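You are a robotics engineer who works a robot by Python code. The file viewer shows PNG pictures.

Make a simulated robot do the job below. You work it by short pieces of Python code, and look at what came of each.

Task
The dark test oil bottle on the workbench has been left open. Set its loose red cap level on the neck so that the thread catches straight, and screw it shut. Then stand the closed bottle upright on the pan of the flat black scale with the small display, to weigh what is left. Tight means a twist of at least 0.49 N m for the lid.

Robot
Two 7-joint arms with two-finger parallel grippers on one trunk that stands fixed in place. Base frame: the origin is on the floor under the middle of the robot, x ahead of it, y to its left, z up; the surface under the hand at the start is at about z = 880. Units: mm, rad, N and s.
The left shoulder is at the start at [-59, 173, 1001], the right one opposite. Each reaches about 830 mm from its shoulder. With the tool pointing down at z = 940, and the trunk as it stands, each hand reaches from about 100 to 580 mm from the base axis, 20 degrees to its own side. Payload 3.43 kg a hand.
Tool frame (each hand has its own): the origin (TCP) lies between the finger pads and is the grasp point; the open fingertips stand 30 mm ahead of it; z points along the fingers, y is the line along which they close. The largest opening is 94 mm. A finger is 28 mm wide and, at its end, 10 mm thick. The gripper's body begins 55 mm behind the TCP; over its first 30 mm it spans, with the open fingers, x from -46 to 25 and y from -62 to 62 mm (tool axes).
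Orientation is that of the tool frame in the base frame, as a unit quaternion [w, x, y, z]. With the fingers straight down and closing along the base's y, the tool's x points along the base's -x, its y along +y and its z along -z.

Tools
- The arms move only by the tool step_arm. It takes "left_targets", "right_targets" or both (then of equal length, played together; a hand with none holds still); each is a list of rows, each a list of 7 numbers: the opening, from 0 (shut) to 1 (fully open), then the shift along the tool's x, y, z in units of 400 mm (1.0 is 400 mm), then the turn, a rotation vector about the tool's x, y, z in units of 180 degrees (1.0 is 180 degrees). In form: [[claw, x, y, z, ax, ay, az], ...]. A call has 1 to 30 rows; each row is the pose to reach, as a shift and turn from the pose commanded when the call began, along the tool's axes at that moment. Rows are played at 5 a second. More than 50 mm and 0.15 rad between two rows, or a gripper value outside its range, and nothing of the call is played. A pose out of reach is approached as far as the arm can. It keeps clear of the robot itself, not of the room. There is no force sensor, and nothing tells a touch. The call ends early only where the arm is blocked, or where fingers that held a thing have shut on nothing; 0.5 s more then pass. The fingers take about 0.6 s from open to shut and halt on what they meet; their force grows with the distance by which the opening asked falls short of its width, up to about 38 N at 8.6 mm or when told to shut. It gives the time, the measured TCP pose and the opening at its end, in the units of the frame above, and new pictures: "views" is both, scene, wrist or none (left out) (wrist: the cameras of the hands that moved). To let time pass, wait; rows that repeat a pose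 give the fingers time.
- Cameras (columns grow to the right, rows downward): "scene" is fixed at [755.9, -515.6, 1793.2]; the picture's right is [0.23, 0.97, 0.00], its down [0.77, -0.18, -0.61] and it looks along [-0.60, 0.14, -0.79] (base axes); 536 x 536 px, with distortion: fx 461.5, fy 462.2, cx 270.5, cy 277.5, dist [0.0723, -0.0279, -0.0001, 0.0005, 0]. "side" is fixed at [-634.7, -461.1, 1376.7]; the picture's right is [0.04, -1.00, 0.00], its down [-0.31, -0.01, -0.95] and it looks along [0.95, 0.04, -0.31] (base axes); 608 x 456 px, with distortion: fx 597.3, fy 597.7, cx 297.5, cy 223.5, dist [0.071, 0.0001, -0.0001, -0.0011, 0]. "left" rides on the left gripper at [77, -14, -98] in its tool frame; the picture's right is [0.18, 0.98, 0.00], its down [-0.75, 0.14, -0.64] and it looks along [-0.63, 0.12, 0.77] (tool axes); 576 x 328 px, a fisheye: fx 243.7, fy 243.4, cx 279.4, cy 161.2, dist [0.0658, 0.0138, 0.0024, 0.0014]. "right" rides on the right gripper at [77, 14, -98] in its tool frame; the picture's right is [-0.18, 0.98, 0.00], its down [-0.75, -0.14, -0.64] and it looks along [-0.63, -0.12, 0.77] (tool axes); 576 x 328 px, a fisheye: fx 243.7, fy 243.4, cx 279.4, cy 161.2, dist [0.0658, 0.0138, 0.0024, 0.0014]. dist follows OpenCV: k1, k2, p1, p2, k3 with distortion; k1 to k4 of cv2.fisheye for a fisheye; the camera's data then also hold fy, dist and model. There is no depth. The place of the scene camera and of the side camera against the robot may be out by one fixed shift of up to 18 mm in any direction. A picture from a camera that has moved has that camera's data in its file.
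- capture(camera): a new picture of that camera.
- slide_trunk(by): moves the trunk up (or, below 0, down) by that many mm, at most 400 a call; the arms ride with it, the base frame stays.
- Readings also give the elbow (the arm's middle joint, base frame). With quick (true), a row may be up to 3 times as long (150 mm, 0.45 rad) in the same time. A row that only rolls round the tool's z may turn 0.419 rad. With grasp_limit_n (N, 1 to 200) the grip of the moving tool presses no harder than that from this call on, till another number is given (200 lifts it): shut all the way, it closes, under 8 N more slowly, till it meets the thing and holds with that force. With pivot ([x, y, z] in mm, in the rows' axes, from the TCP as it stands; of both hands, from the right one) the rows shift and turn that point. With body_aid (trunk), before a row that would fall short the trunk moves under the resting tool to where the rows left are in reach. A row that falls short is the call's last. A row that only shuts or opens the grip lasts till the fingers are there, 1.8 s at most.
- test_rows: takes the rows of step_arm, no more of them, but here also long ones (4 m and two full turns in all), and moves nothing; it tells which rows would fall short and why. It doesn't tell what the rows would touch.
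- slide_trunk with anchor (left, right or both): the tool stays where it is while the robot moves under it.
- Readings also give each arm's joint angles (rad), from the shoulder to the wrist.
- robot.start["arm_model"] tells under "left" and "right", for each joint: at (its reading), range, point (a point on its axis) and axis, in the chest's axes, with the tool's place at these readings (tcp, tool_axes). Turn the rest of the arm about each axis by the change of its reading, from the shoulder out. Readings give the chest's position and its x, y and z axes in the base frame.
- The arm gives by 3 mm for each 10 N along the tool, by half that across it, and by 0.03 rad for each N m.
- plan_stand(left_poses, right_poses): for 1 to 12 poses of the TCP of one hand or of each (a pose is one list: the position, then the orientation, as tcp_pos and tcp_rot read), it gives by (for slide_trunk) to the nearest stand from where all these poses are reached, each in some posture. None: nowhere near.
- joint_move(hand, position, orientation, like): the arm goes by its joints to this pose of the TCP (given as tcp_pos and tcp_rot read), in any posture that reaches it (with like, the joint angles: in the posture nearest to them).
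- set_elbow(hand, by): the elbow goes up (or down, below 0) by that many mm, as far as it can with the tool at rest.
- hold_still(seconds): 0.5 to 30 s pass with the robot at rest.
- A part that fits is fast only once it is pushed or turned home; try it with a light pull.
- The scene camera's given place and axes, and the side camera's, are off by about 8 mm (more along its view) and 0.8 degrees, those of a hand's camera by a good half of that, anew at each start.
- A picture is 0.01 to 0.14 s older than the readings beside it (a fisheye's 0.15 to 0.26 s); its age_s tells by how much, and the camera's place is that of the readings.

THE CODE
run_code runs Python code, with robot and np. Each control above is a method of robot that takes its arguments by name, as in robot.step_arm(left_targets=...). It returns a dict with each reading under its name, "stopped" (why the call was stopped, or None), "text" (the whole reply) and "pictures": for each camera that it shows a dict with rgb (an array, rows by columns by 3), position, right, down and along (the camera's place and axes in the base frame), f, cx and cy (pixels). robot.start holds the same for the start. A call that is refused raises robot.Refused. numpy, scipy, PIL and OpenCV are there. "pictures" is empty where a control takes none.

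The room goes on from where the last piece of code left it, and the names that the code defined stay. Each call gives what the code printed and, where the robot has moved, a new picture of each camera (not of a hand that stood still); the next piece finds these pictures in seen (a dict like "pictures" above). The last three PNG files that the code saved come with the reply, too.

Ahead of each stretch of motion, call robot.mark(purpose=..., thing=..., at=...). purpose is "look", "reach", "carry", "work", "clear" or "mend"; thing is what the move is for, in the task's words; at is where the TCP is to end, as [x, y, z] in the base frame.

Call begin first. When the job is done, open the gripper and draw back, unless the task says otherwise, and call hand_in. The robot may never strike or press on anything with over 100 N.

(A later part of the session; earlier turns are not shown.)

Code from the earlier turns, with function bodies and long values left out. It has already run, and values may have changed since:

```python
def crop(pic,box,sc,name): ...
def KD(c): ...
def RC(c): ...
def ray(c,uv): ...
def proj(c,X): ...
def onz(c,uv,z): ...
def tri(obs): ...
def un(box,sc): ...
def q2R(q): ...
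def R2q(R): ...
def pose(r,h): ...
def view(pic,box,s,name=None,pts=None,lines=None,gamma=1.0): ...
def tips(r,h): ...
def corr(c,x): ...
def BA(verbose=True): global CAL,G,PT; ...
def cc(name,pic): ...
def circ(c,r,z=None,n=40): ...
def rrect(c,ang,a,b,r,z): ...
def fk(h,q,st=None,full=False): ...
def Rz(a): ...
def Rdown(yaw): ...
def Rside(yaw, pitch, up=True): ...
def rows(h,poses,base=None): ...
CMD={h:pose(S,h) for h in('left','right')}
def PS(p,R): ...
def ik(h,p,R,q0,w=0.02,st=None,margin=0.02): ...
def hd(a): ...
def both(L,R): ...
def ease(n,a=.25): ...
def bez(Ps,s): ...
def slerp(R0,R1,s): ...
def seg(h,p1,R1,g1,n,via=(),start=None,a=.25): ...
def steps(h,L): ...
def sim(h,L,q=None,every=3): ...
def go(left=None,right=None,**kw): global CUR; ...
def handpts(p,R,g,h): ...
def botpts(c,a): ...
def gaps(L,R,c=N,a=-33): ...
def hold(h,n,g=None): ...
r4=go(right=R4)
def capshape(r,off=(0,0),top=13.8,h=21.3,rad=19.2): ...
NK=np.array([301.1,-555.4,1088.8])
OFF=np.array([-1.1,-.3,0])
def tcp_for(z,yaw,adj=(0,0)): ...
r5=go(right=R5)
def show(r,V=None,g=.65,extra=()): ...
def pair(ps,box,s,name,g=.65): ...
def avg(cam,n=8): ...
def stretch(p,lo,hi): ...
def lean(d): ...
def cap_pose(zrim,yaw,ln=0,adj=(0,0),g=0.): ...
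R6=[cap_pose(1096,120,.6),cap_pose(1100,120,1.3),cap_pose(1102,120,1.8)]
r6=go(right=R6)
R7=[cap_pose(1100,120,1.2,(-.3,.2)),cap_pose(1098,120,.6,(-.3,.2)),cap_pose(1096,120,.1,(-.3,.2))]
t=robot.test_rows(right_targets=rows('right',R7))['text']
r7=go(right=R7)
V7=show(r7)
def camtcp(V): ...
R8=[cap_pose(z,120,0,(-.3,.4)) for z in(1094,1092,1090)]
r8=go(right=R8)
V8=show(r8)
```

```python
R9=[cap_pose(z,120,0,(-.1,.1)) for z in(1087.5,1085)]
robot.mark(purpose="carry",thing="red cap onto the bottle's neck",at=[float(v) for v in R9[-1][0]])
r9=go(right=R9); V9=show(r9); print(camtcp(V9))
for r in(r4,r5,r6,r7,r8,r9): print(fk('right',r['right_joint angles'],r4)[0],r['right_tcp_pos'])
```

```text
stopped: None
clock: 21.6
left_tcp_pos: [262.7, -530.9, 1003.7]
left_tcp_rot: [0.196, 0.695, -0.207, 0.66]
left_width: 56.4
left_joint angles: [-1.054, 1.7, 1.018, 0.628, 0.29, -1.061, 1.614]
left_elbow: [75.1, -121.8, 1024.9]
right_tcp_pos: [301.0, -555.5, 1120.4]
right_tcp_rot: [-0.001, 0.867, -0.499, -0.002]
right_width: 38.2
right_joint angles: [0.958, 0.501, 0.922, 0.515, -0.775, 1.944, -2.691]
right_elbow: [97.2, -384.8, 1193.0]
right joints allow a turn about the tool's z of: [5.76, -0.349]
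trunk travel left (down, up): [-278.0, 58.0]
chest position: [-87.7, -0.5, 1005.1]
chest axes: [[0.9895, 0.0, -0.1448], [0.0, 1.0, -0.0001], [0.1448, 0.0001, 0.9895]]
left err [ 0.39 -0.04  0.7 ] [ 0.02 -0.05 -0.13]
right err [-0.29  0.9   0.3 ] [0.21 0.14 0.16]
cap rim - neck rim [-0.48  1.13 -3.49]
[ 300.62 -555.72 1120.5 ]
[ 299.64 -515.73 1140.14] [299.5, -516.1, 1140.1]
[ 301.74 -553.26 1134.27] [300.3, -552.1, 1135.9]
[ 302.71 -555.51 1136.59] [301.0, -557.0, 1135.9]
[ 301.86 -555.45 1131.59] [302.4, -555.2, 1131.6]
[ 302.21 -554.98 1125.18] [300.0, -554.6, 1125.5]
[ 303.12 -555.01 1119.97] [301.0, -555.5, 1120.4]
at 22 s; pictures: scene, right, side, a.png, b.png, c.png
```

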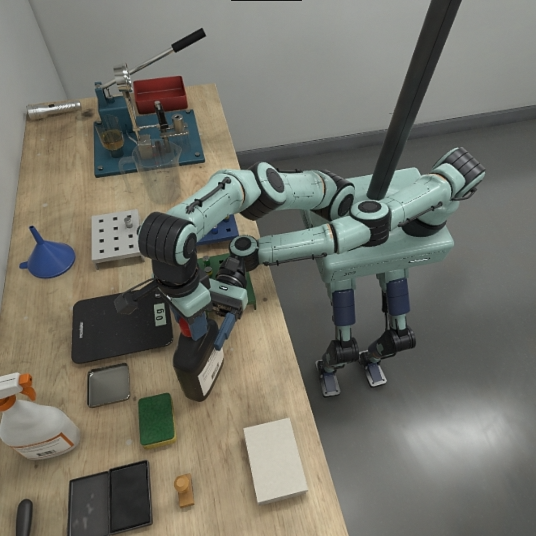

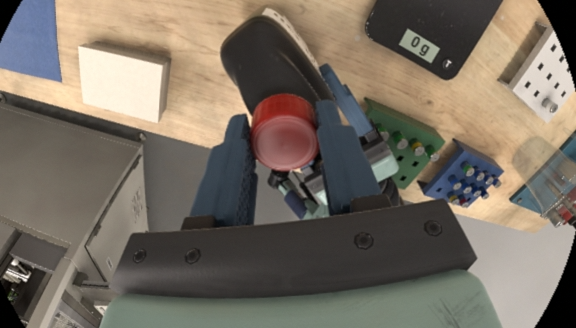

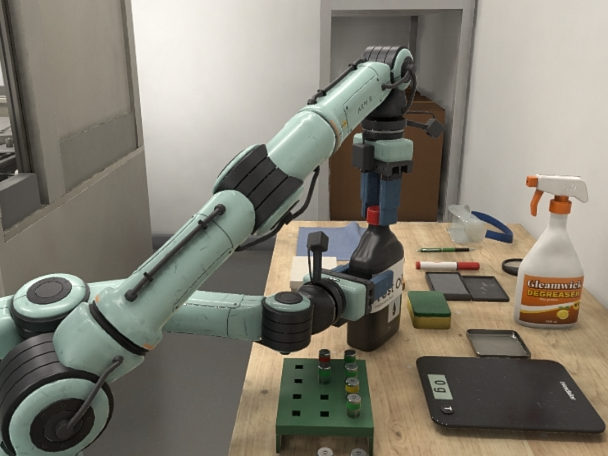

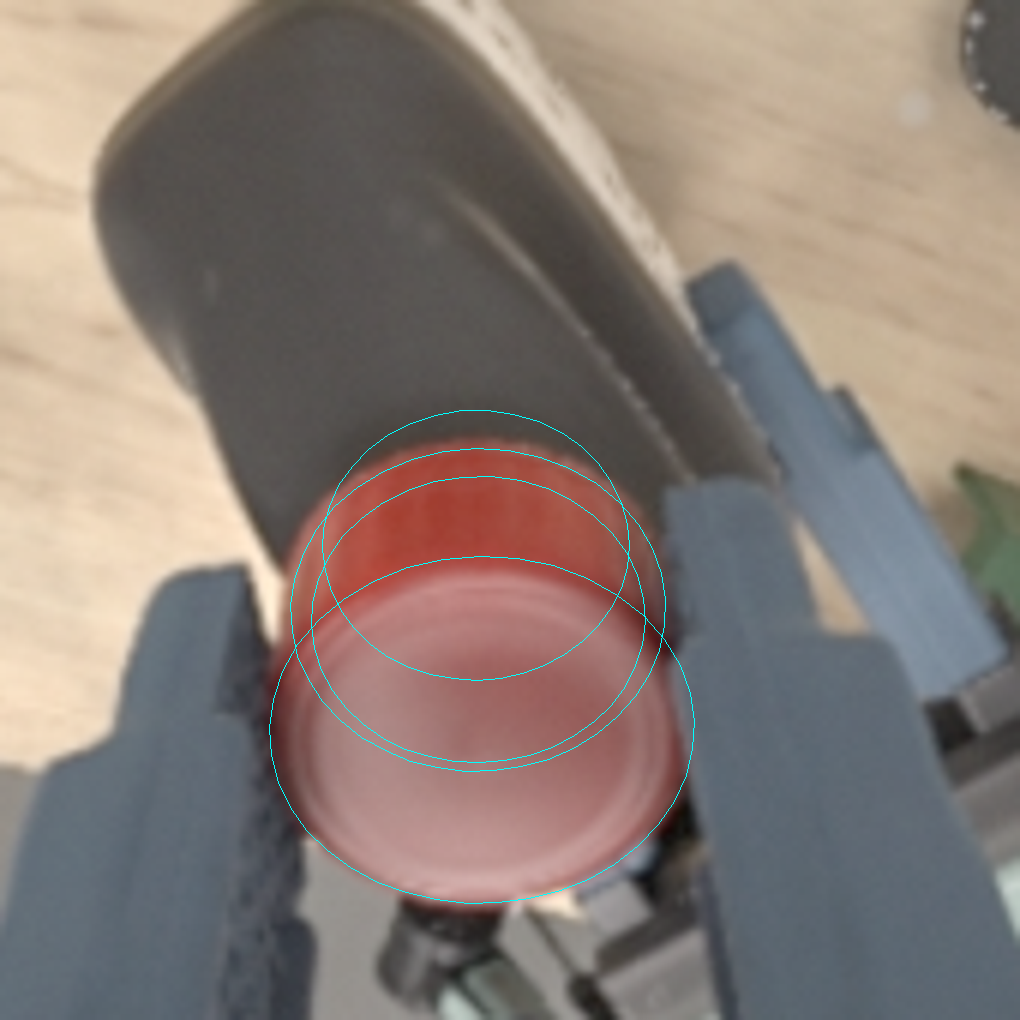

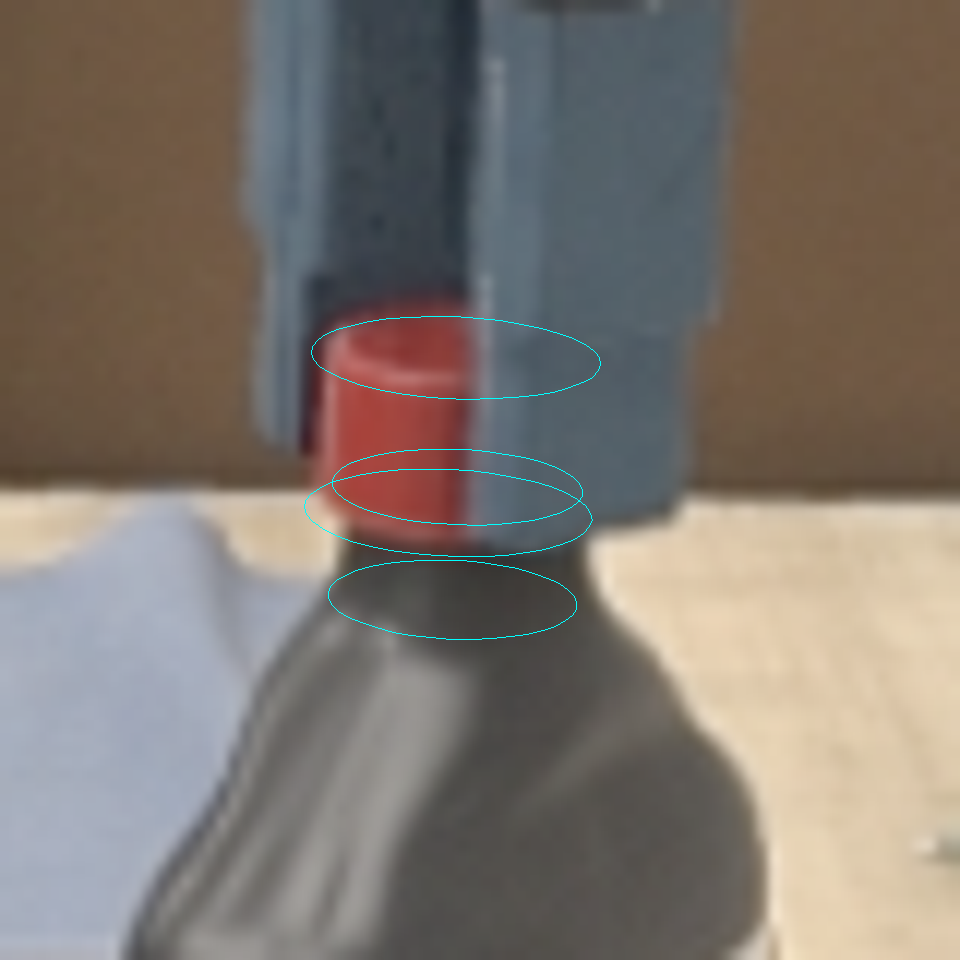

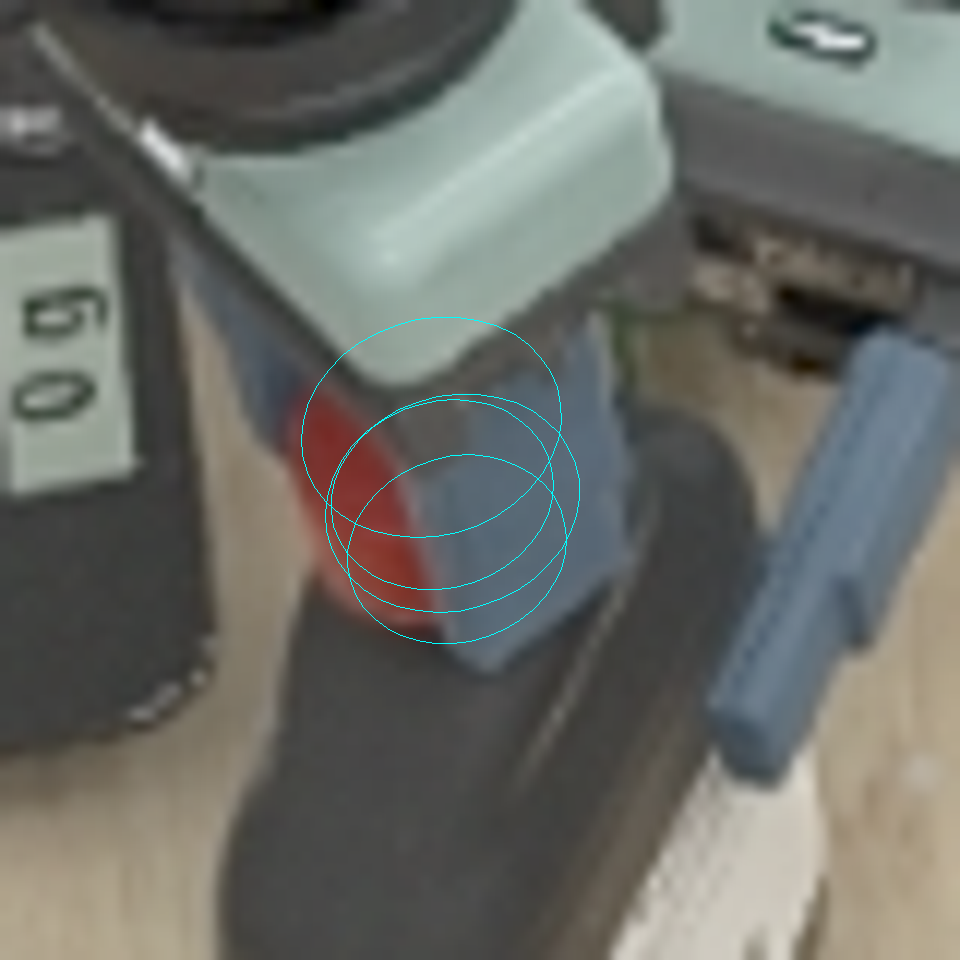

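```python
R10=[cap_pose(z,120,0,(-.1,.1)) for z in(1083,1081)]
robot.mark(purpose="work",thing="red cap: seat it on the thread",at=[float(v) for v in R10[-1][0]])
r10=go(right=R10); V10=show(r10); print(camtcp(V10))
```

```text
stopped: None
clock: 22.2
left_tcp_pos: [262.2, -530.3, 1003.2]
left_tcp_rot: [0.196, 0.694, -0.204, 0.662]
left_width: 56.4
left_joint angles: [-1.052, 1.702, 1.014, 0.63, 0.283, -1.065, 1.625]
left_elbow: [78.9, -122.6, 1023.8]
right_tcp_pos: [300.6, -553.8, 1120.1]
right_tcp_rot: [0.001, 0.866, -0.5, 0.002]
right_width: 38.2
right_joint angles: [0.995, 0.48, 0.934, 0.565, -0.752, 1.915, -2.677]
right_elbow: [86.5, -385.2, 1196.4]
right joints allow a turn about the tool's z of: [5.76, -0.349]
trunk travel left (down, up): [-278.0, 58.0]
chest position: [-87.9, -0.1, 1005.1]
chest axes: [[0.9895, -0.0001, -0.1444], [0.0, 1.0, -0.0006], [0.1444, 0.0006, 0.9895]]
left err [-0.11  0.56  0.2 ] [-0.27 -0.22  0.13]
right err [-0.69  2.6   4.  ] [-0.21 -0.14 -0.  ]
cap rim - neck rim [-0.7   2.57 -3.8 ]
[ 300.22 -554.52 1119.6 ]
at 22 s; pictures: scene, side, a.png, b.png, c.png
```

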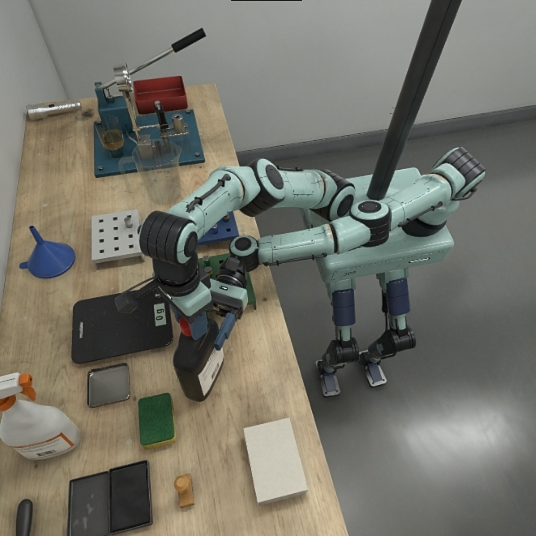

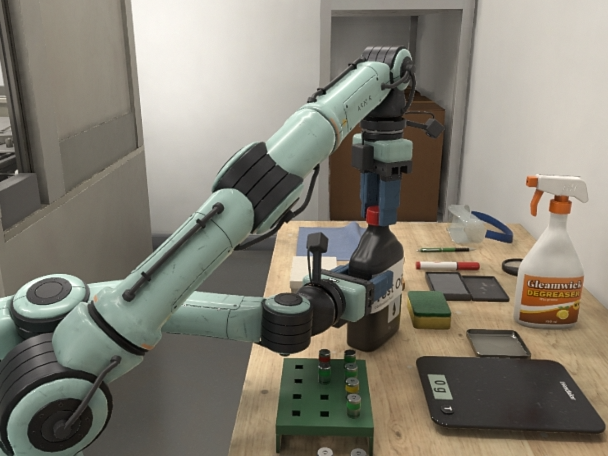

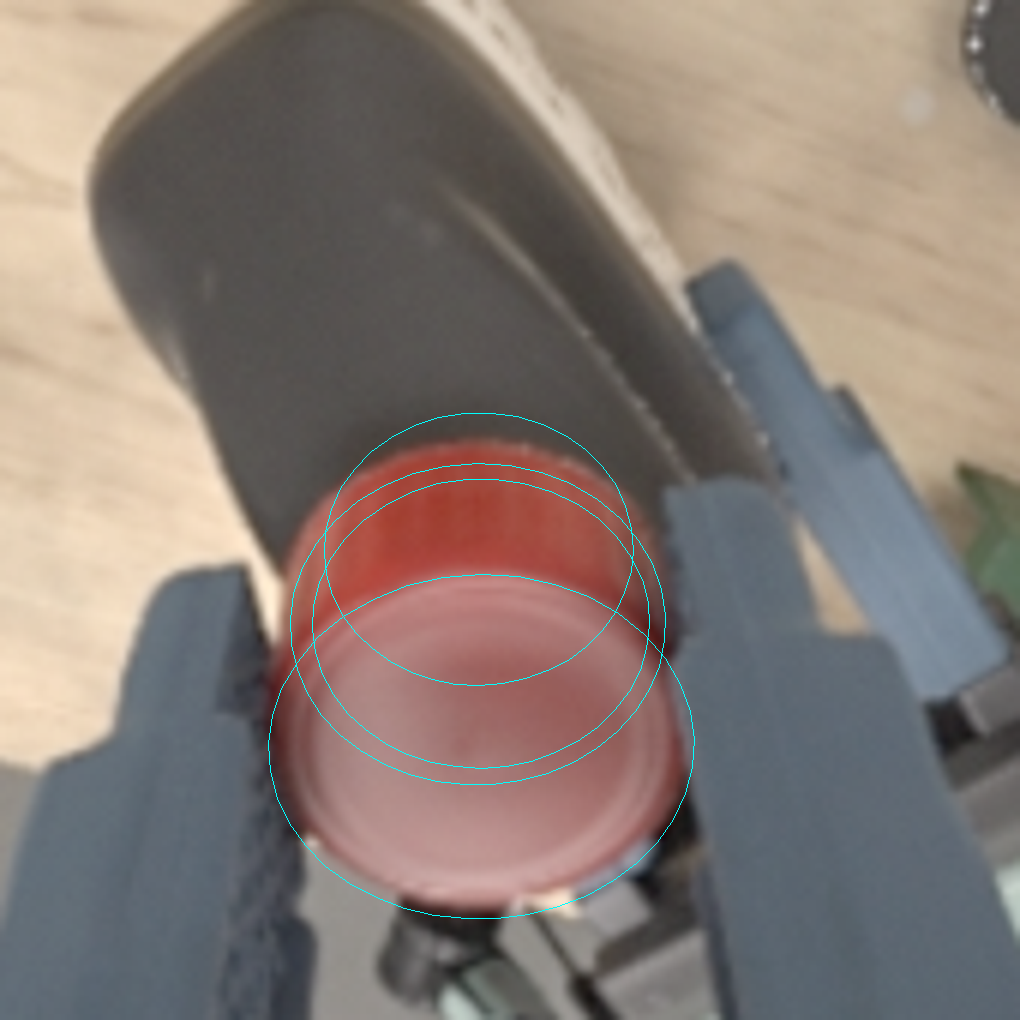

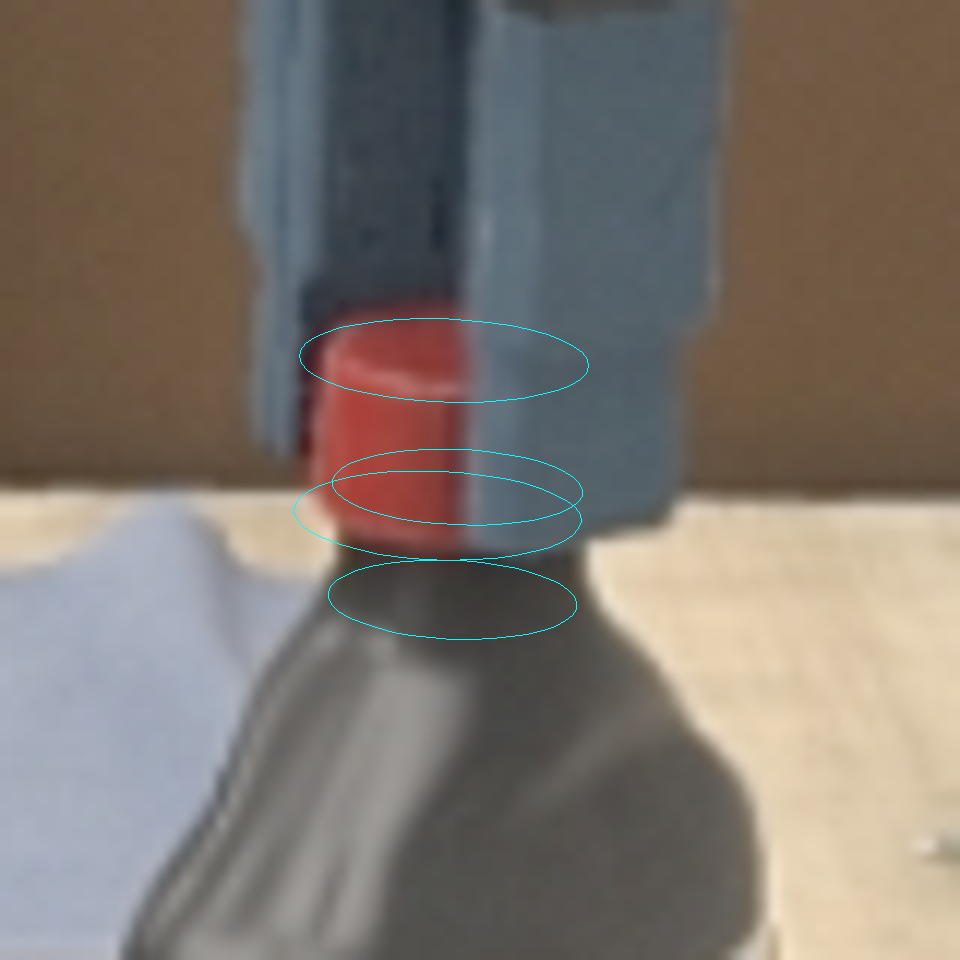

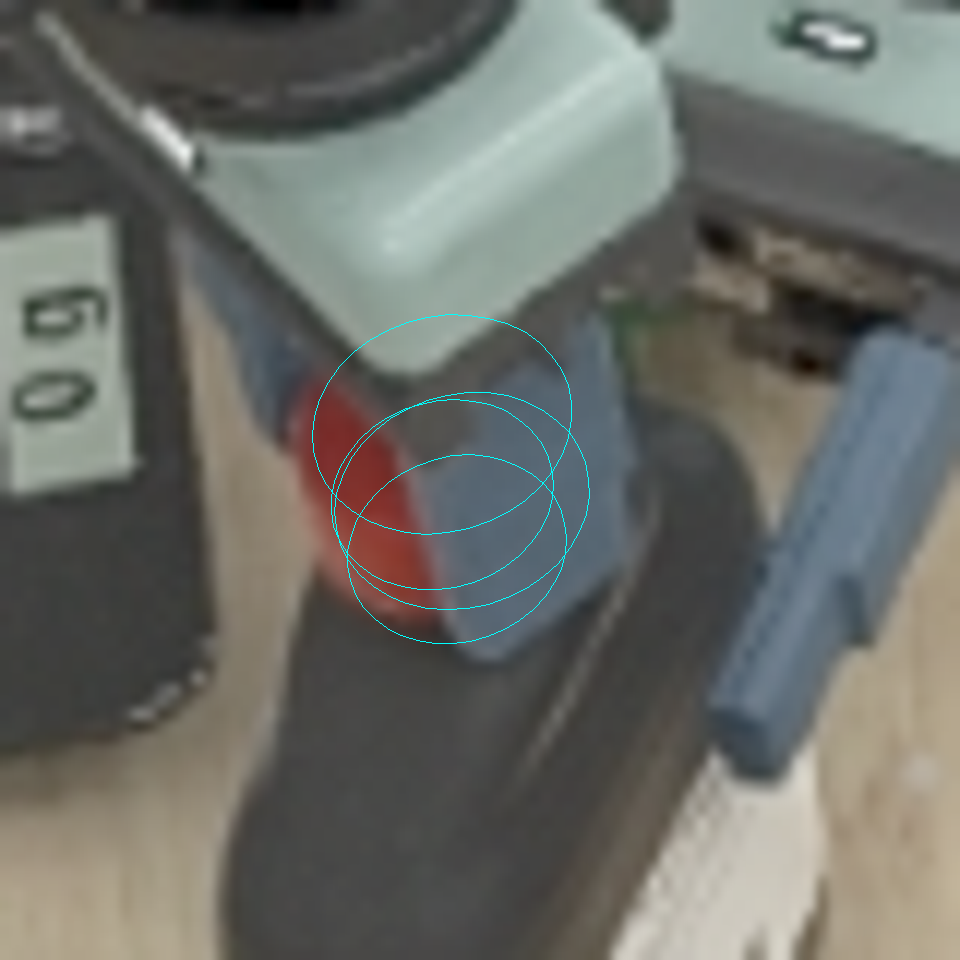

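```python
YAW=120
def turn(dy,n,z0,z1,adj=(-.1,.1),a=.2):
    global YAW
    L=[cap_pose(z0+(z1-z0)*s,YAW-dy*s,0,adj) for s in ease(n,a)]
    t=robot.test_rows(right_targets=rows('right',L))['text']; print(t,steps('right',L)); assert t.startswith('every')
    robot.mark(purpose="work",thing="red cap: screw it shut",at=[float(v) for v in L[-1][0]])
    r=go(right=L); YAW-=dy; return r
r11=turn(178,12,1081,1081); V11=show(r11); print(camtcp(V11))
```

```text
every row is in reach (np.float64(0.34406380649553), 0.3029207725577594)
stopped: None
clock: 25.2
left_tcp_pos: [261.4, -529.3, 1003.3]
left_tcp_rot: [0.196, 0.694, -0.201, 0.663]
left_width: 56.4
left_joint angles: [-1.051, 1.7, 1.012, 0.639, 0.278, -1.073, 1.632]
left_elbow: [77.4, -121.1, 1026.8]
right_tcp_pos: [301.5, -554.2, 1118.7]
right_tcp_rot: [0.001, 0.485, 0.875, -0.002]
right_width: 38.2
right_joint angles: [0.834, 0.419, 0.457, 0.578, -0.45, 1.854, 0.349]
right_elbow: [93.8, -373.6, 1207.9]
right joints allow a turn about the tool's z of: [2.618, -3.491]
trunk travel left (down, up): [-278.0, 58.0]
chest position: [-87.7, -0.6, 1005.1]
chest axes: [[0.9895, 0.0, -0.1448], [0.0, 1.0, -0.0001], [0.1448, 0.0001, 0.9895]]
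left err [-0.91  1.56  0.3 ] [-0.52 -0.23  0.39]
right err [0.83 0.01 2.6 ] [-0.26  0.01  0.  ]
cap rim - neck rim [ 0.72 -0.05 -5.19]
[ 299.93 -554.02 1118.4 ]
at 25 s; pictures: scene, right, left, side, a.png, b.png, c.png
```

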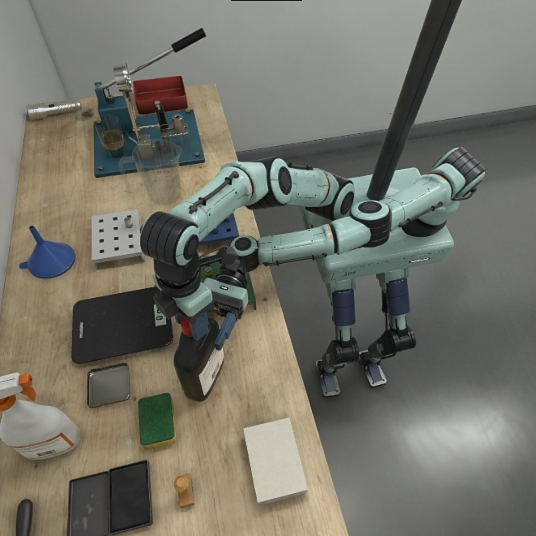

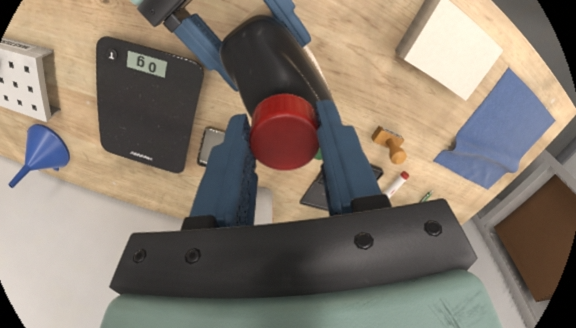

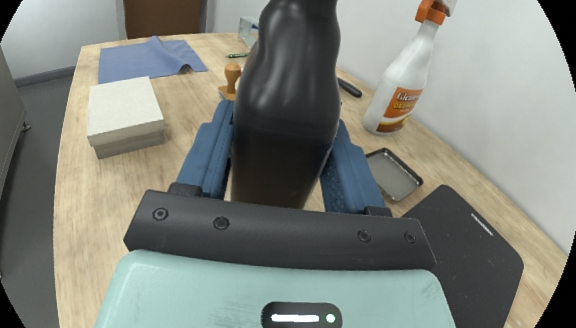

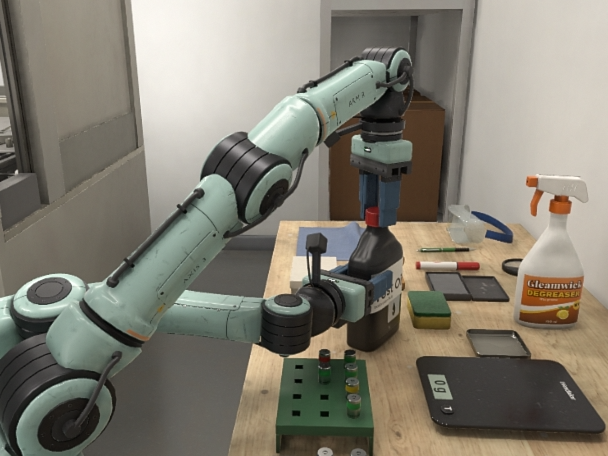

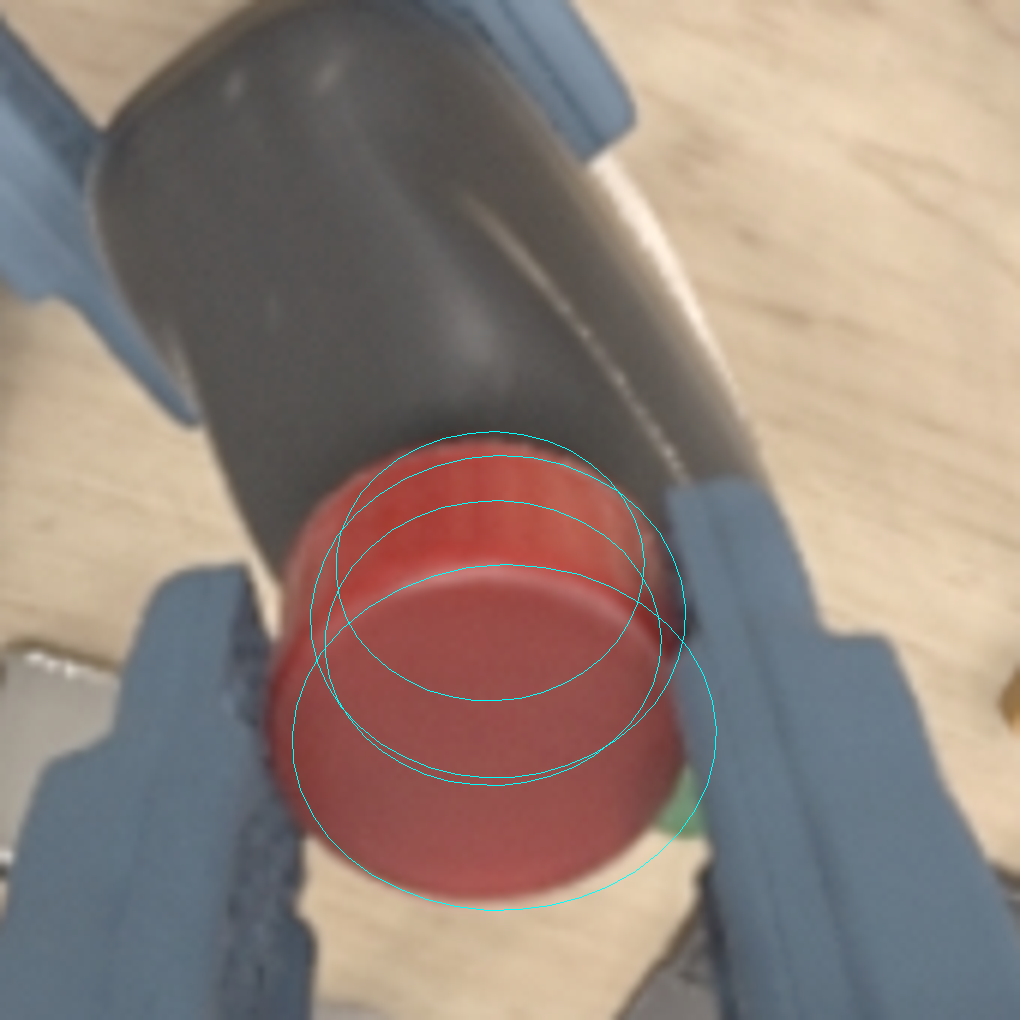

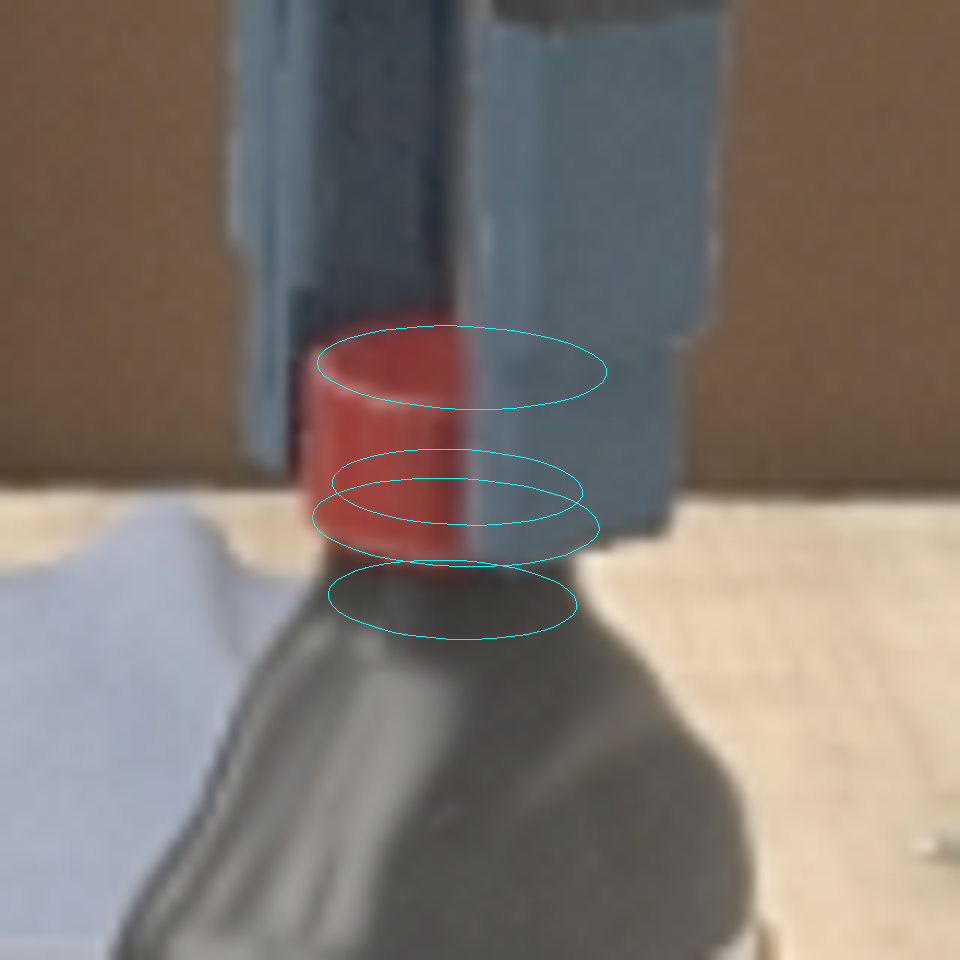

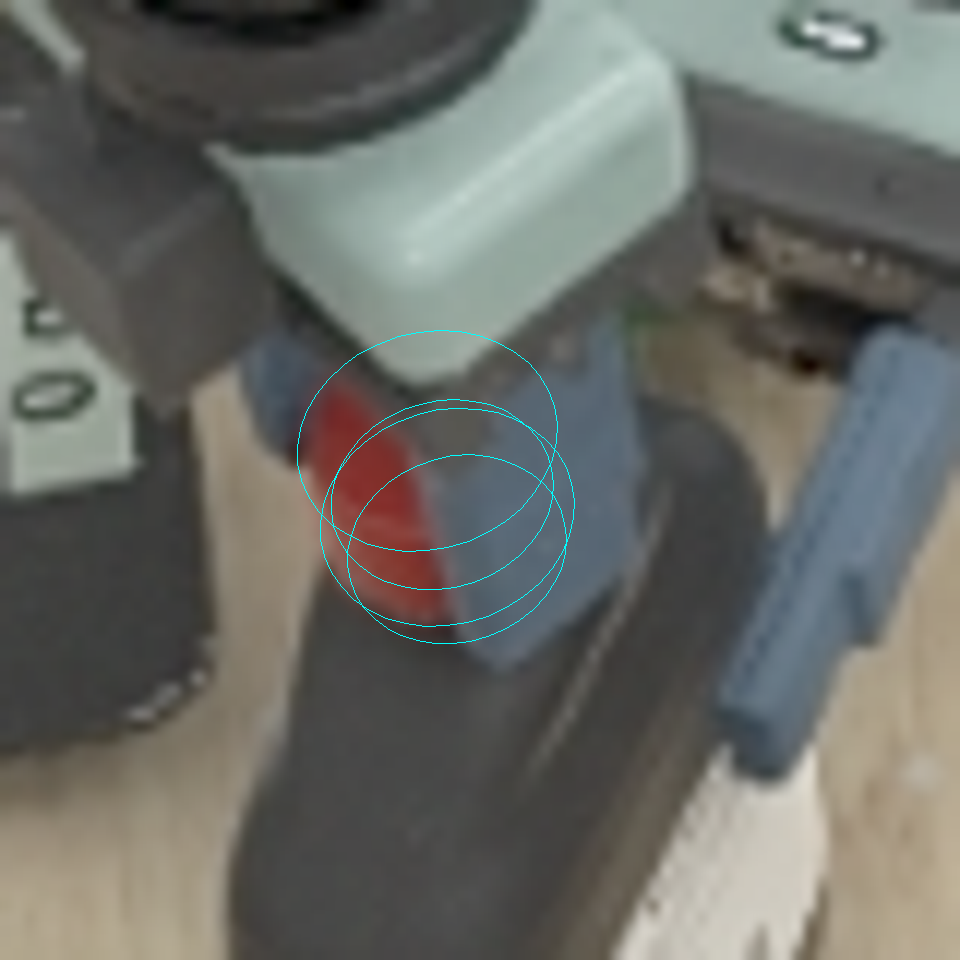

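```python
OFF=np.array([-.5,-.2,0])
r12=turn(95,7,1081,1081,adj=(-.4,.6),a=.25); V12=show(r12); print(camtcp(V12))
```

```text
every row is in reach (np.float64(0.155334190204039), 0.2894578112152364)
stopped: None
clock: 27.1
left_tcp_pos: [263.5, -530.3, 1003.9]
left_tcp_rot: [0.202, 0.693, -0.209, 0.659]
left_width: 56.4
left_joint angles: [-1.033, 1.691, 1.014, 0.665, 0.279, -1.061, 1.63]
left_elbow: [83.9, -118.0, 1023.2]
right_tcp_pos: [300.9, -555.2, 1116.9]
right_tcp_rot: [0.003, 0.968, 0.251, 0.0]
right_width: 38.2
right_joint angles: [0.73, 0.408, 0.204, 0.572, -0.311, 1.834, 1.923]
right_elbow: [98.5, -362.9, 1212.0]
right joints allow a turn about the tool's z of: [1.047, -5.061]
trunk travel left (down, up): [-278.0, 58.0]
chest position: [-87.8, -0.4, 1005.1]
chest axes: [[0.9895, 0.0, -0.1447], [0.0, 1.0, -0.0002], [0.1447, 0.0002, 0.9895]]
left err [1.19 0.56 0.9 ] [-0.32 -0.02 -0.81]
right err [-0.34 -0.45  0.8 ] [-0.33 -0.08  2.07]
cap rim - neck rim [-0.68 -0.07 -7.  ]
[ 299.94 -553.48 1116.6 ]
at 27 s; pictures: scene, right, side, a.png, b.png, c.png
```

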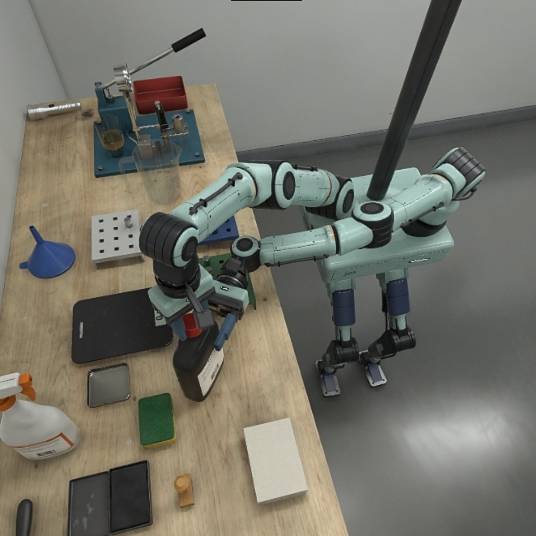

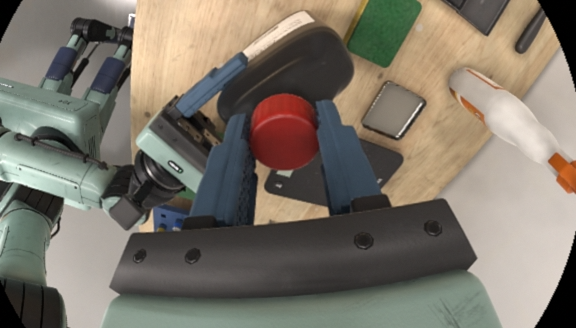

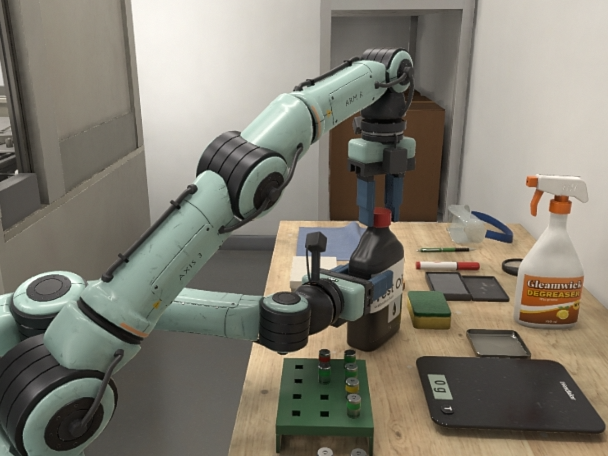

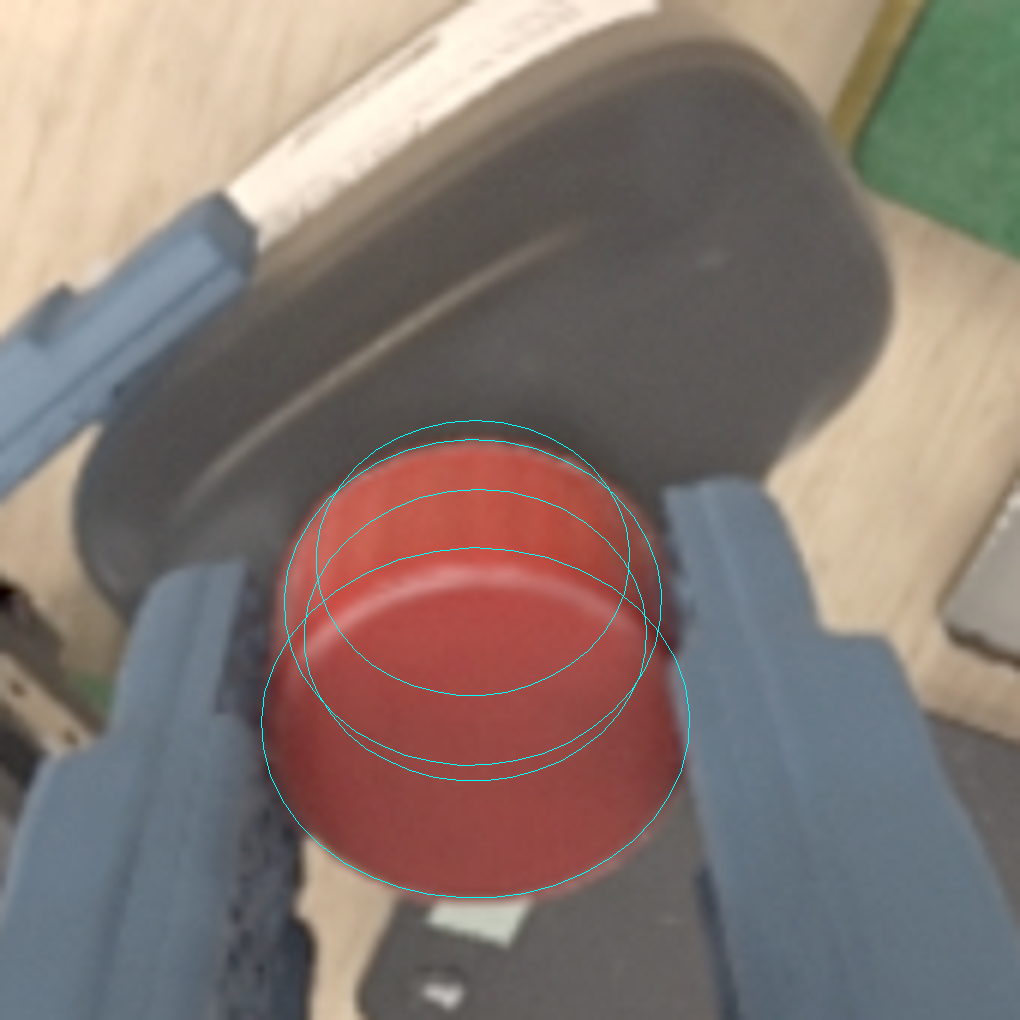

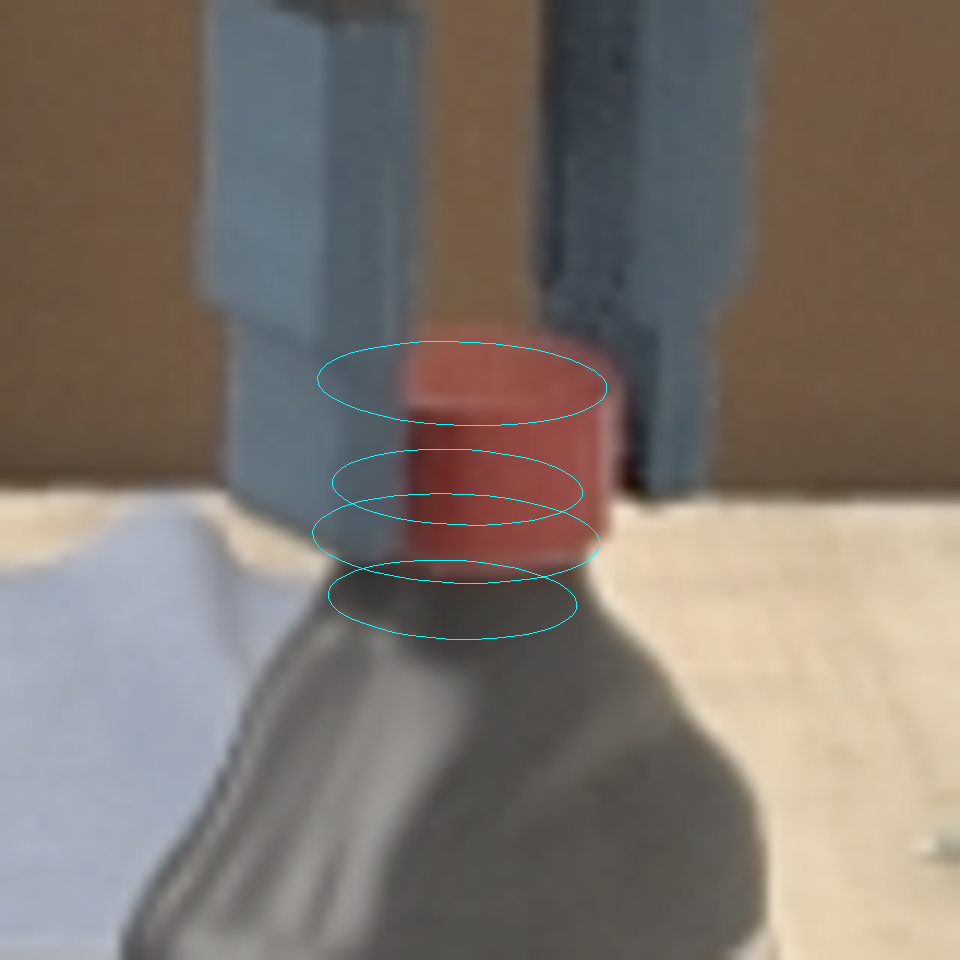

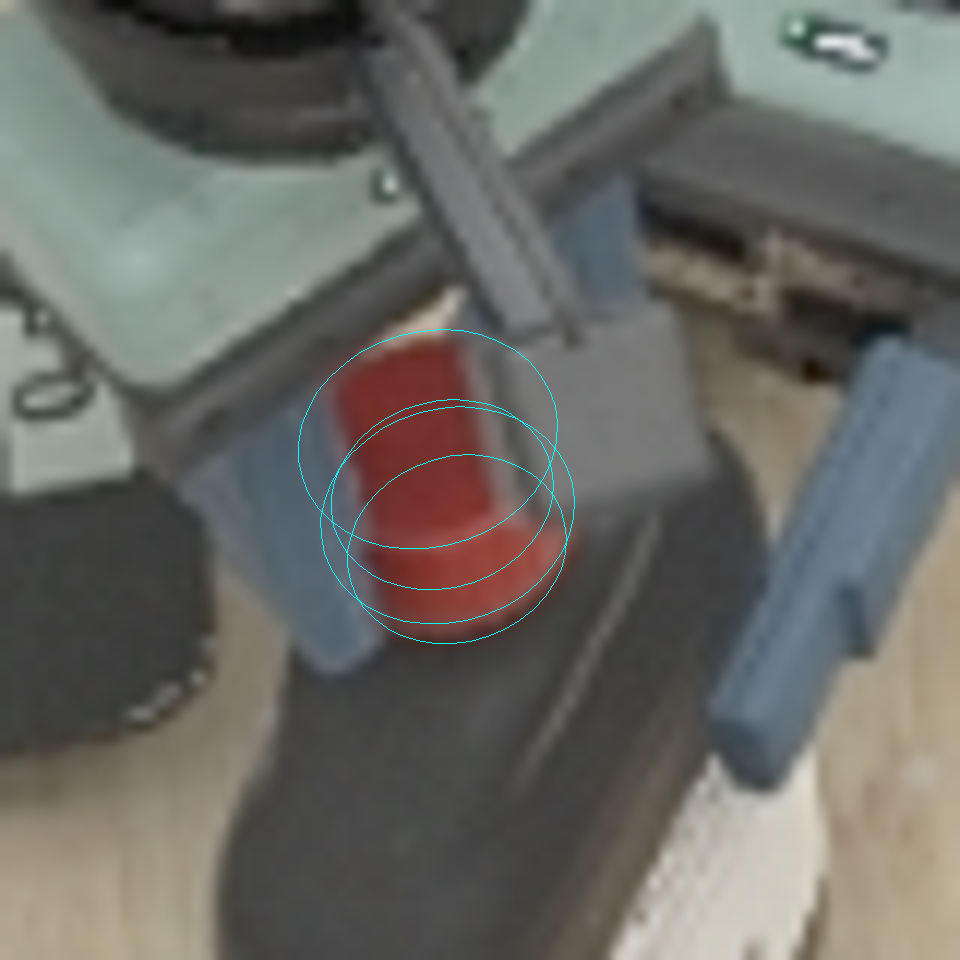

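```python
R13=[cap_pose(1084,-151.5,0,(-.4,.6)),cap_pose(1087,-150.5,0,(-.4,.6))]
robot.mark(purpose="work",thing="red cap: light pull to check it holds",at=[float(v) for v in R13[-1][0]])
r13=go(right=R13); YAW=-150.5; V13=show(r13); print(camtcp(V13))
pair([V12['side'],V13['side']],(340,190,415,360),6,'b.png')
```

```text
stopped: None
clock: 28.2
left_tcp_pos: [263.7, -531.3, 1005.2]
left_tcp_rot: [0.197, 0.695, -0.204, 0.661]
left_width: 56.4
left_joint angles: [-1.049, 1.696, 1.018, 0.635, 0.288, -1.061, 1.62]
left_elbow: [76.3, -120.9, 1027.7]
right_tcp_pos: [302.8, -556.1, 1118.7]
right_tcp_rot: [0.002, 0.966, 0.258, -0.001]
right_width: 38.2
right_joint angles: [0.723, 0.421, 0.204, 0.545, -0.314, 1.854, 1.906]
right_elbow: [99.2, -366.9, 1207.3]
right joints allow a turn about the tool's z of: [1.047, -5.061]
trunk travel left (down, up): [-278.0, 58.0]
chest position: [-87.5, 0.2, 1005.3]
chest axes: [[0.9894, 0.0001, -0.1451], [0.0, 1.0, 0.0006], [0.1451, -0.0006, 0.9894]]
left err [ 1.39 -0.44  2.2 ] [-0.31 -0.04  0.06]
right err [ 1.57 -1.37 -3.4 ] [-0.25  0.05  0.41]
cap rim - neck rim [ 1.14 -0.93 -5.2 ]
[ 301.29 -556.03 1118.7 ]
at 28 s; pictures: scene, side, a.png, c.png, b.png
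```

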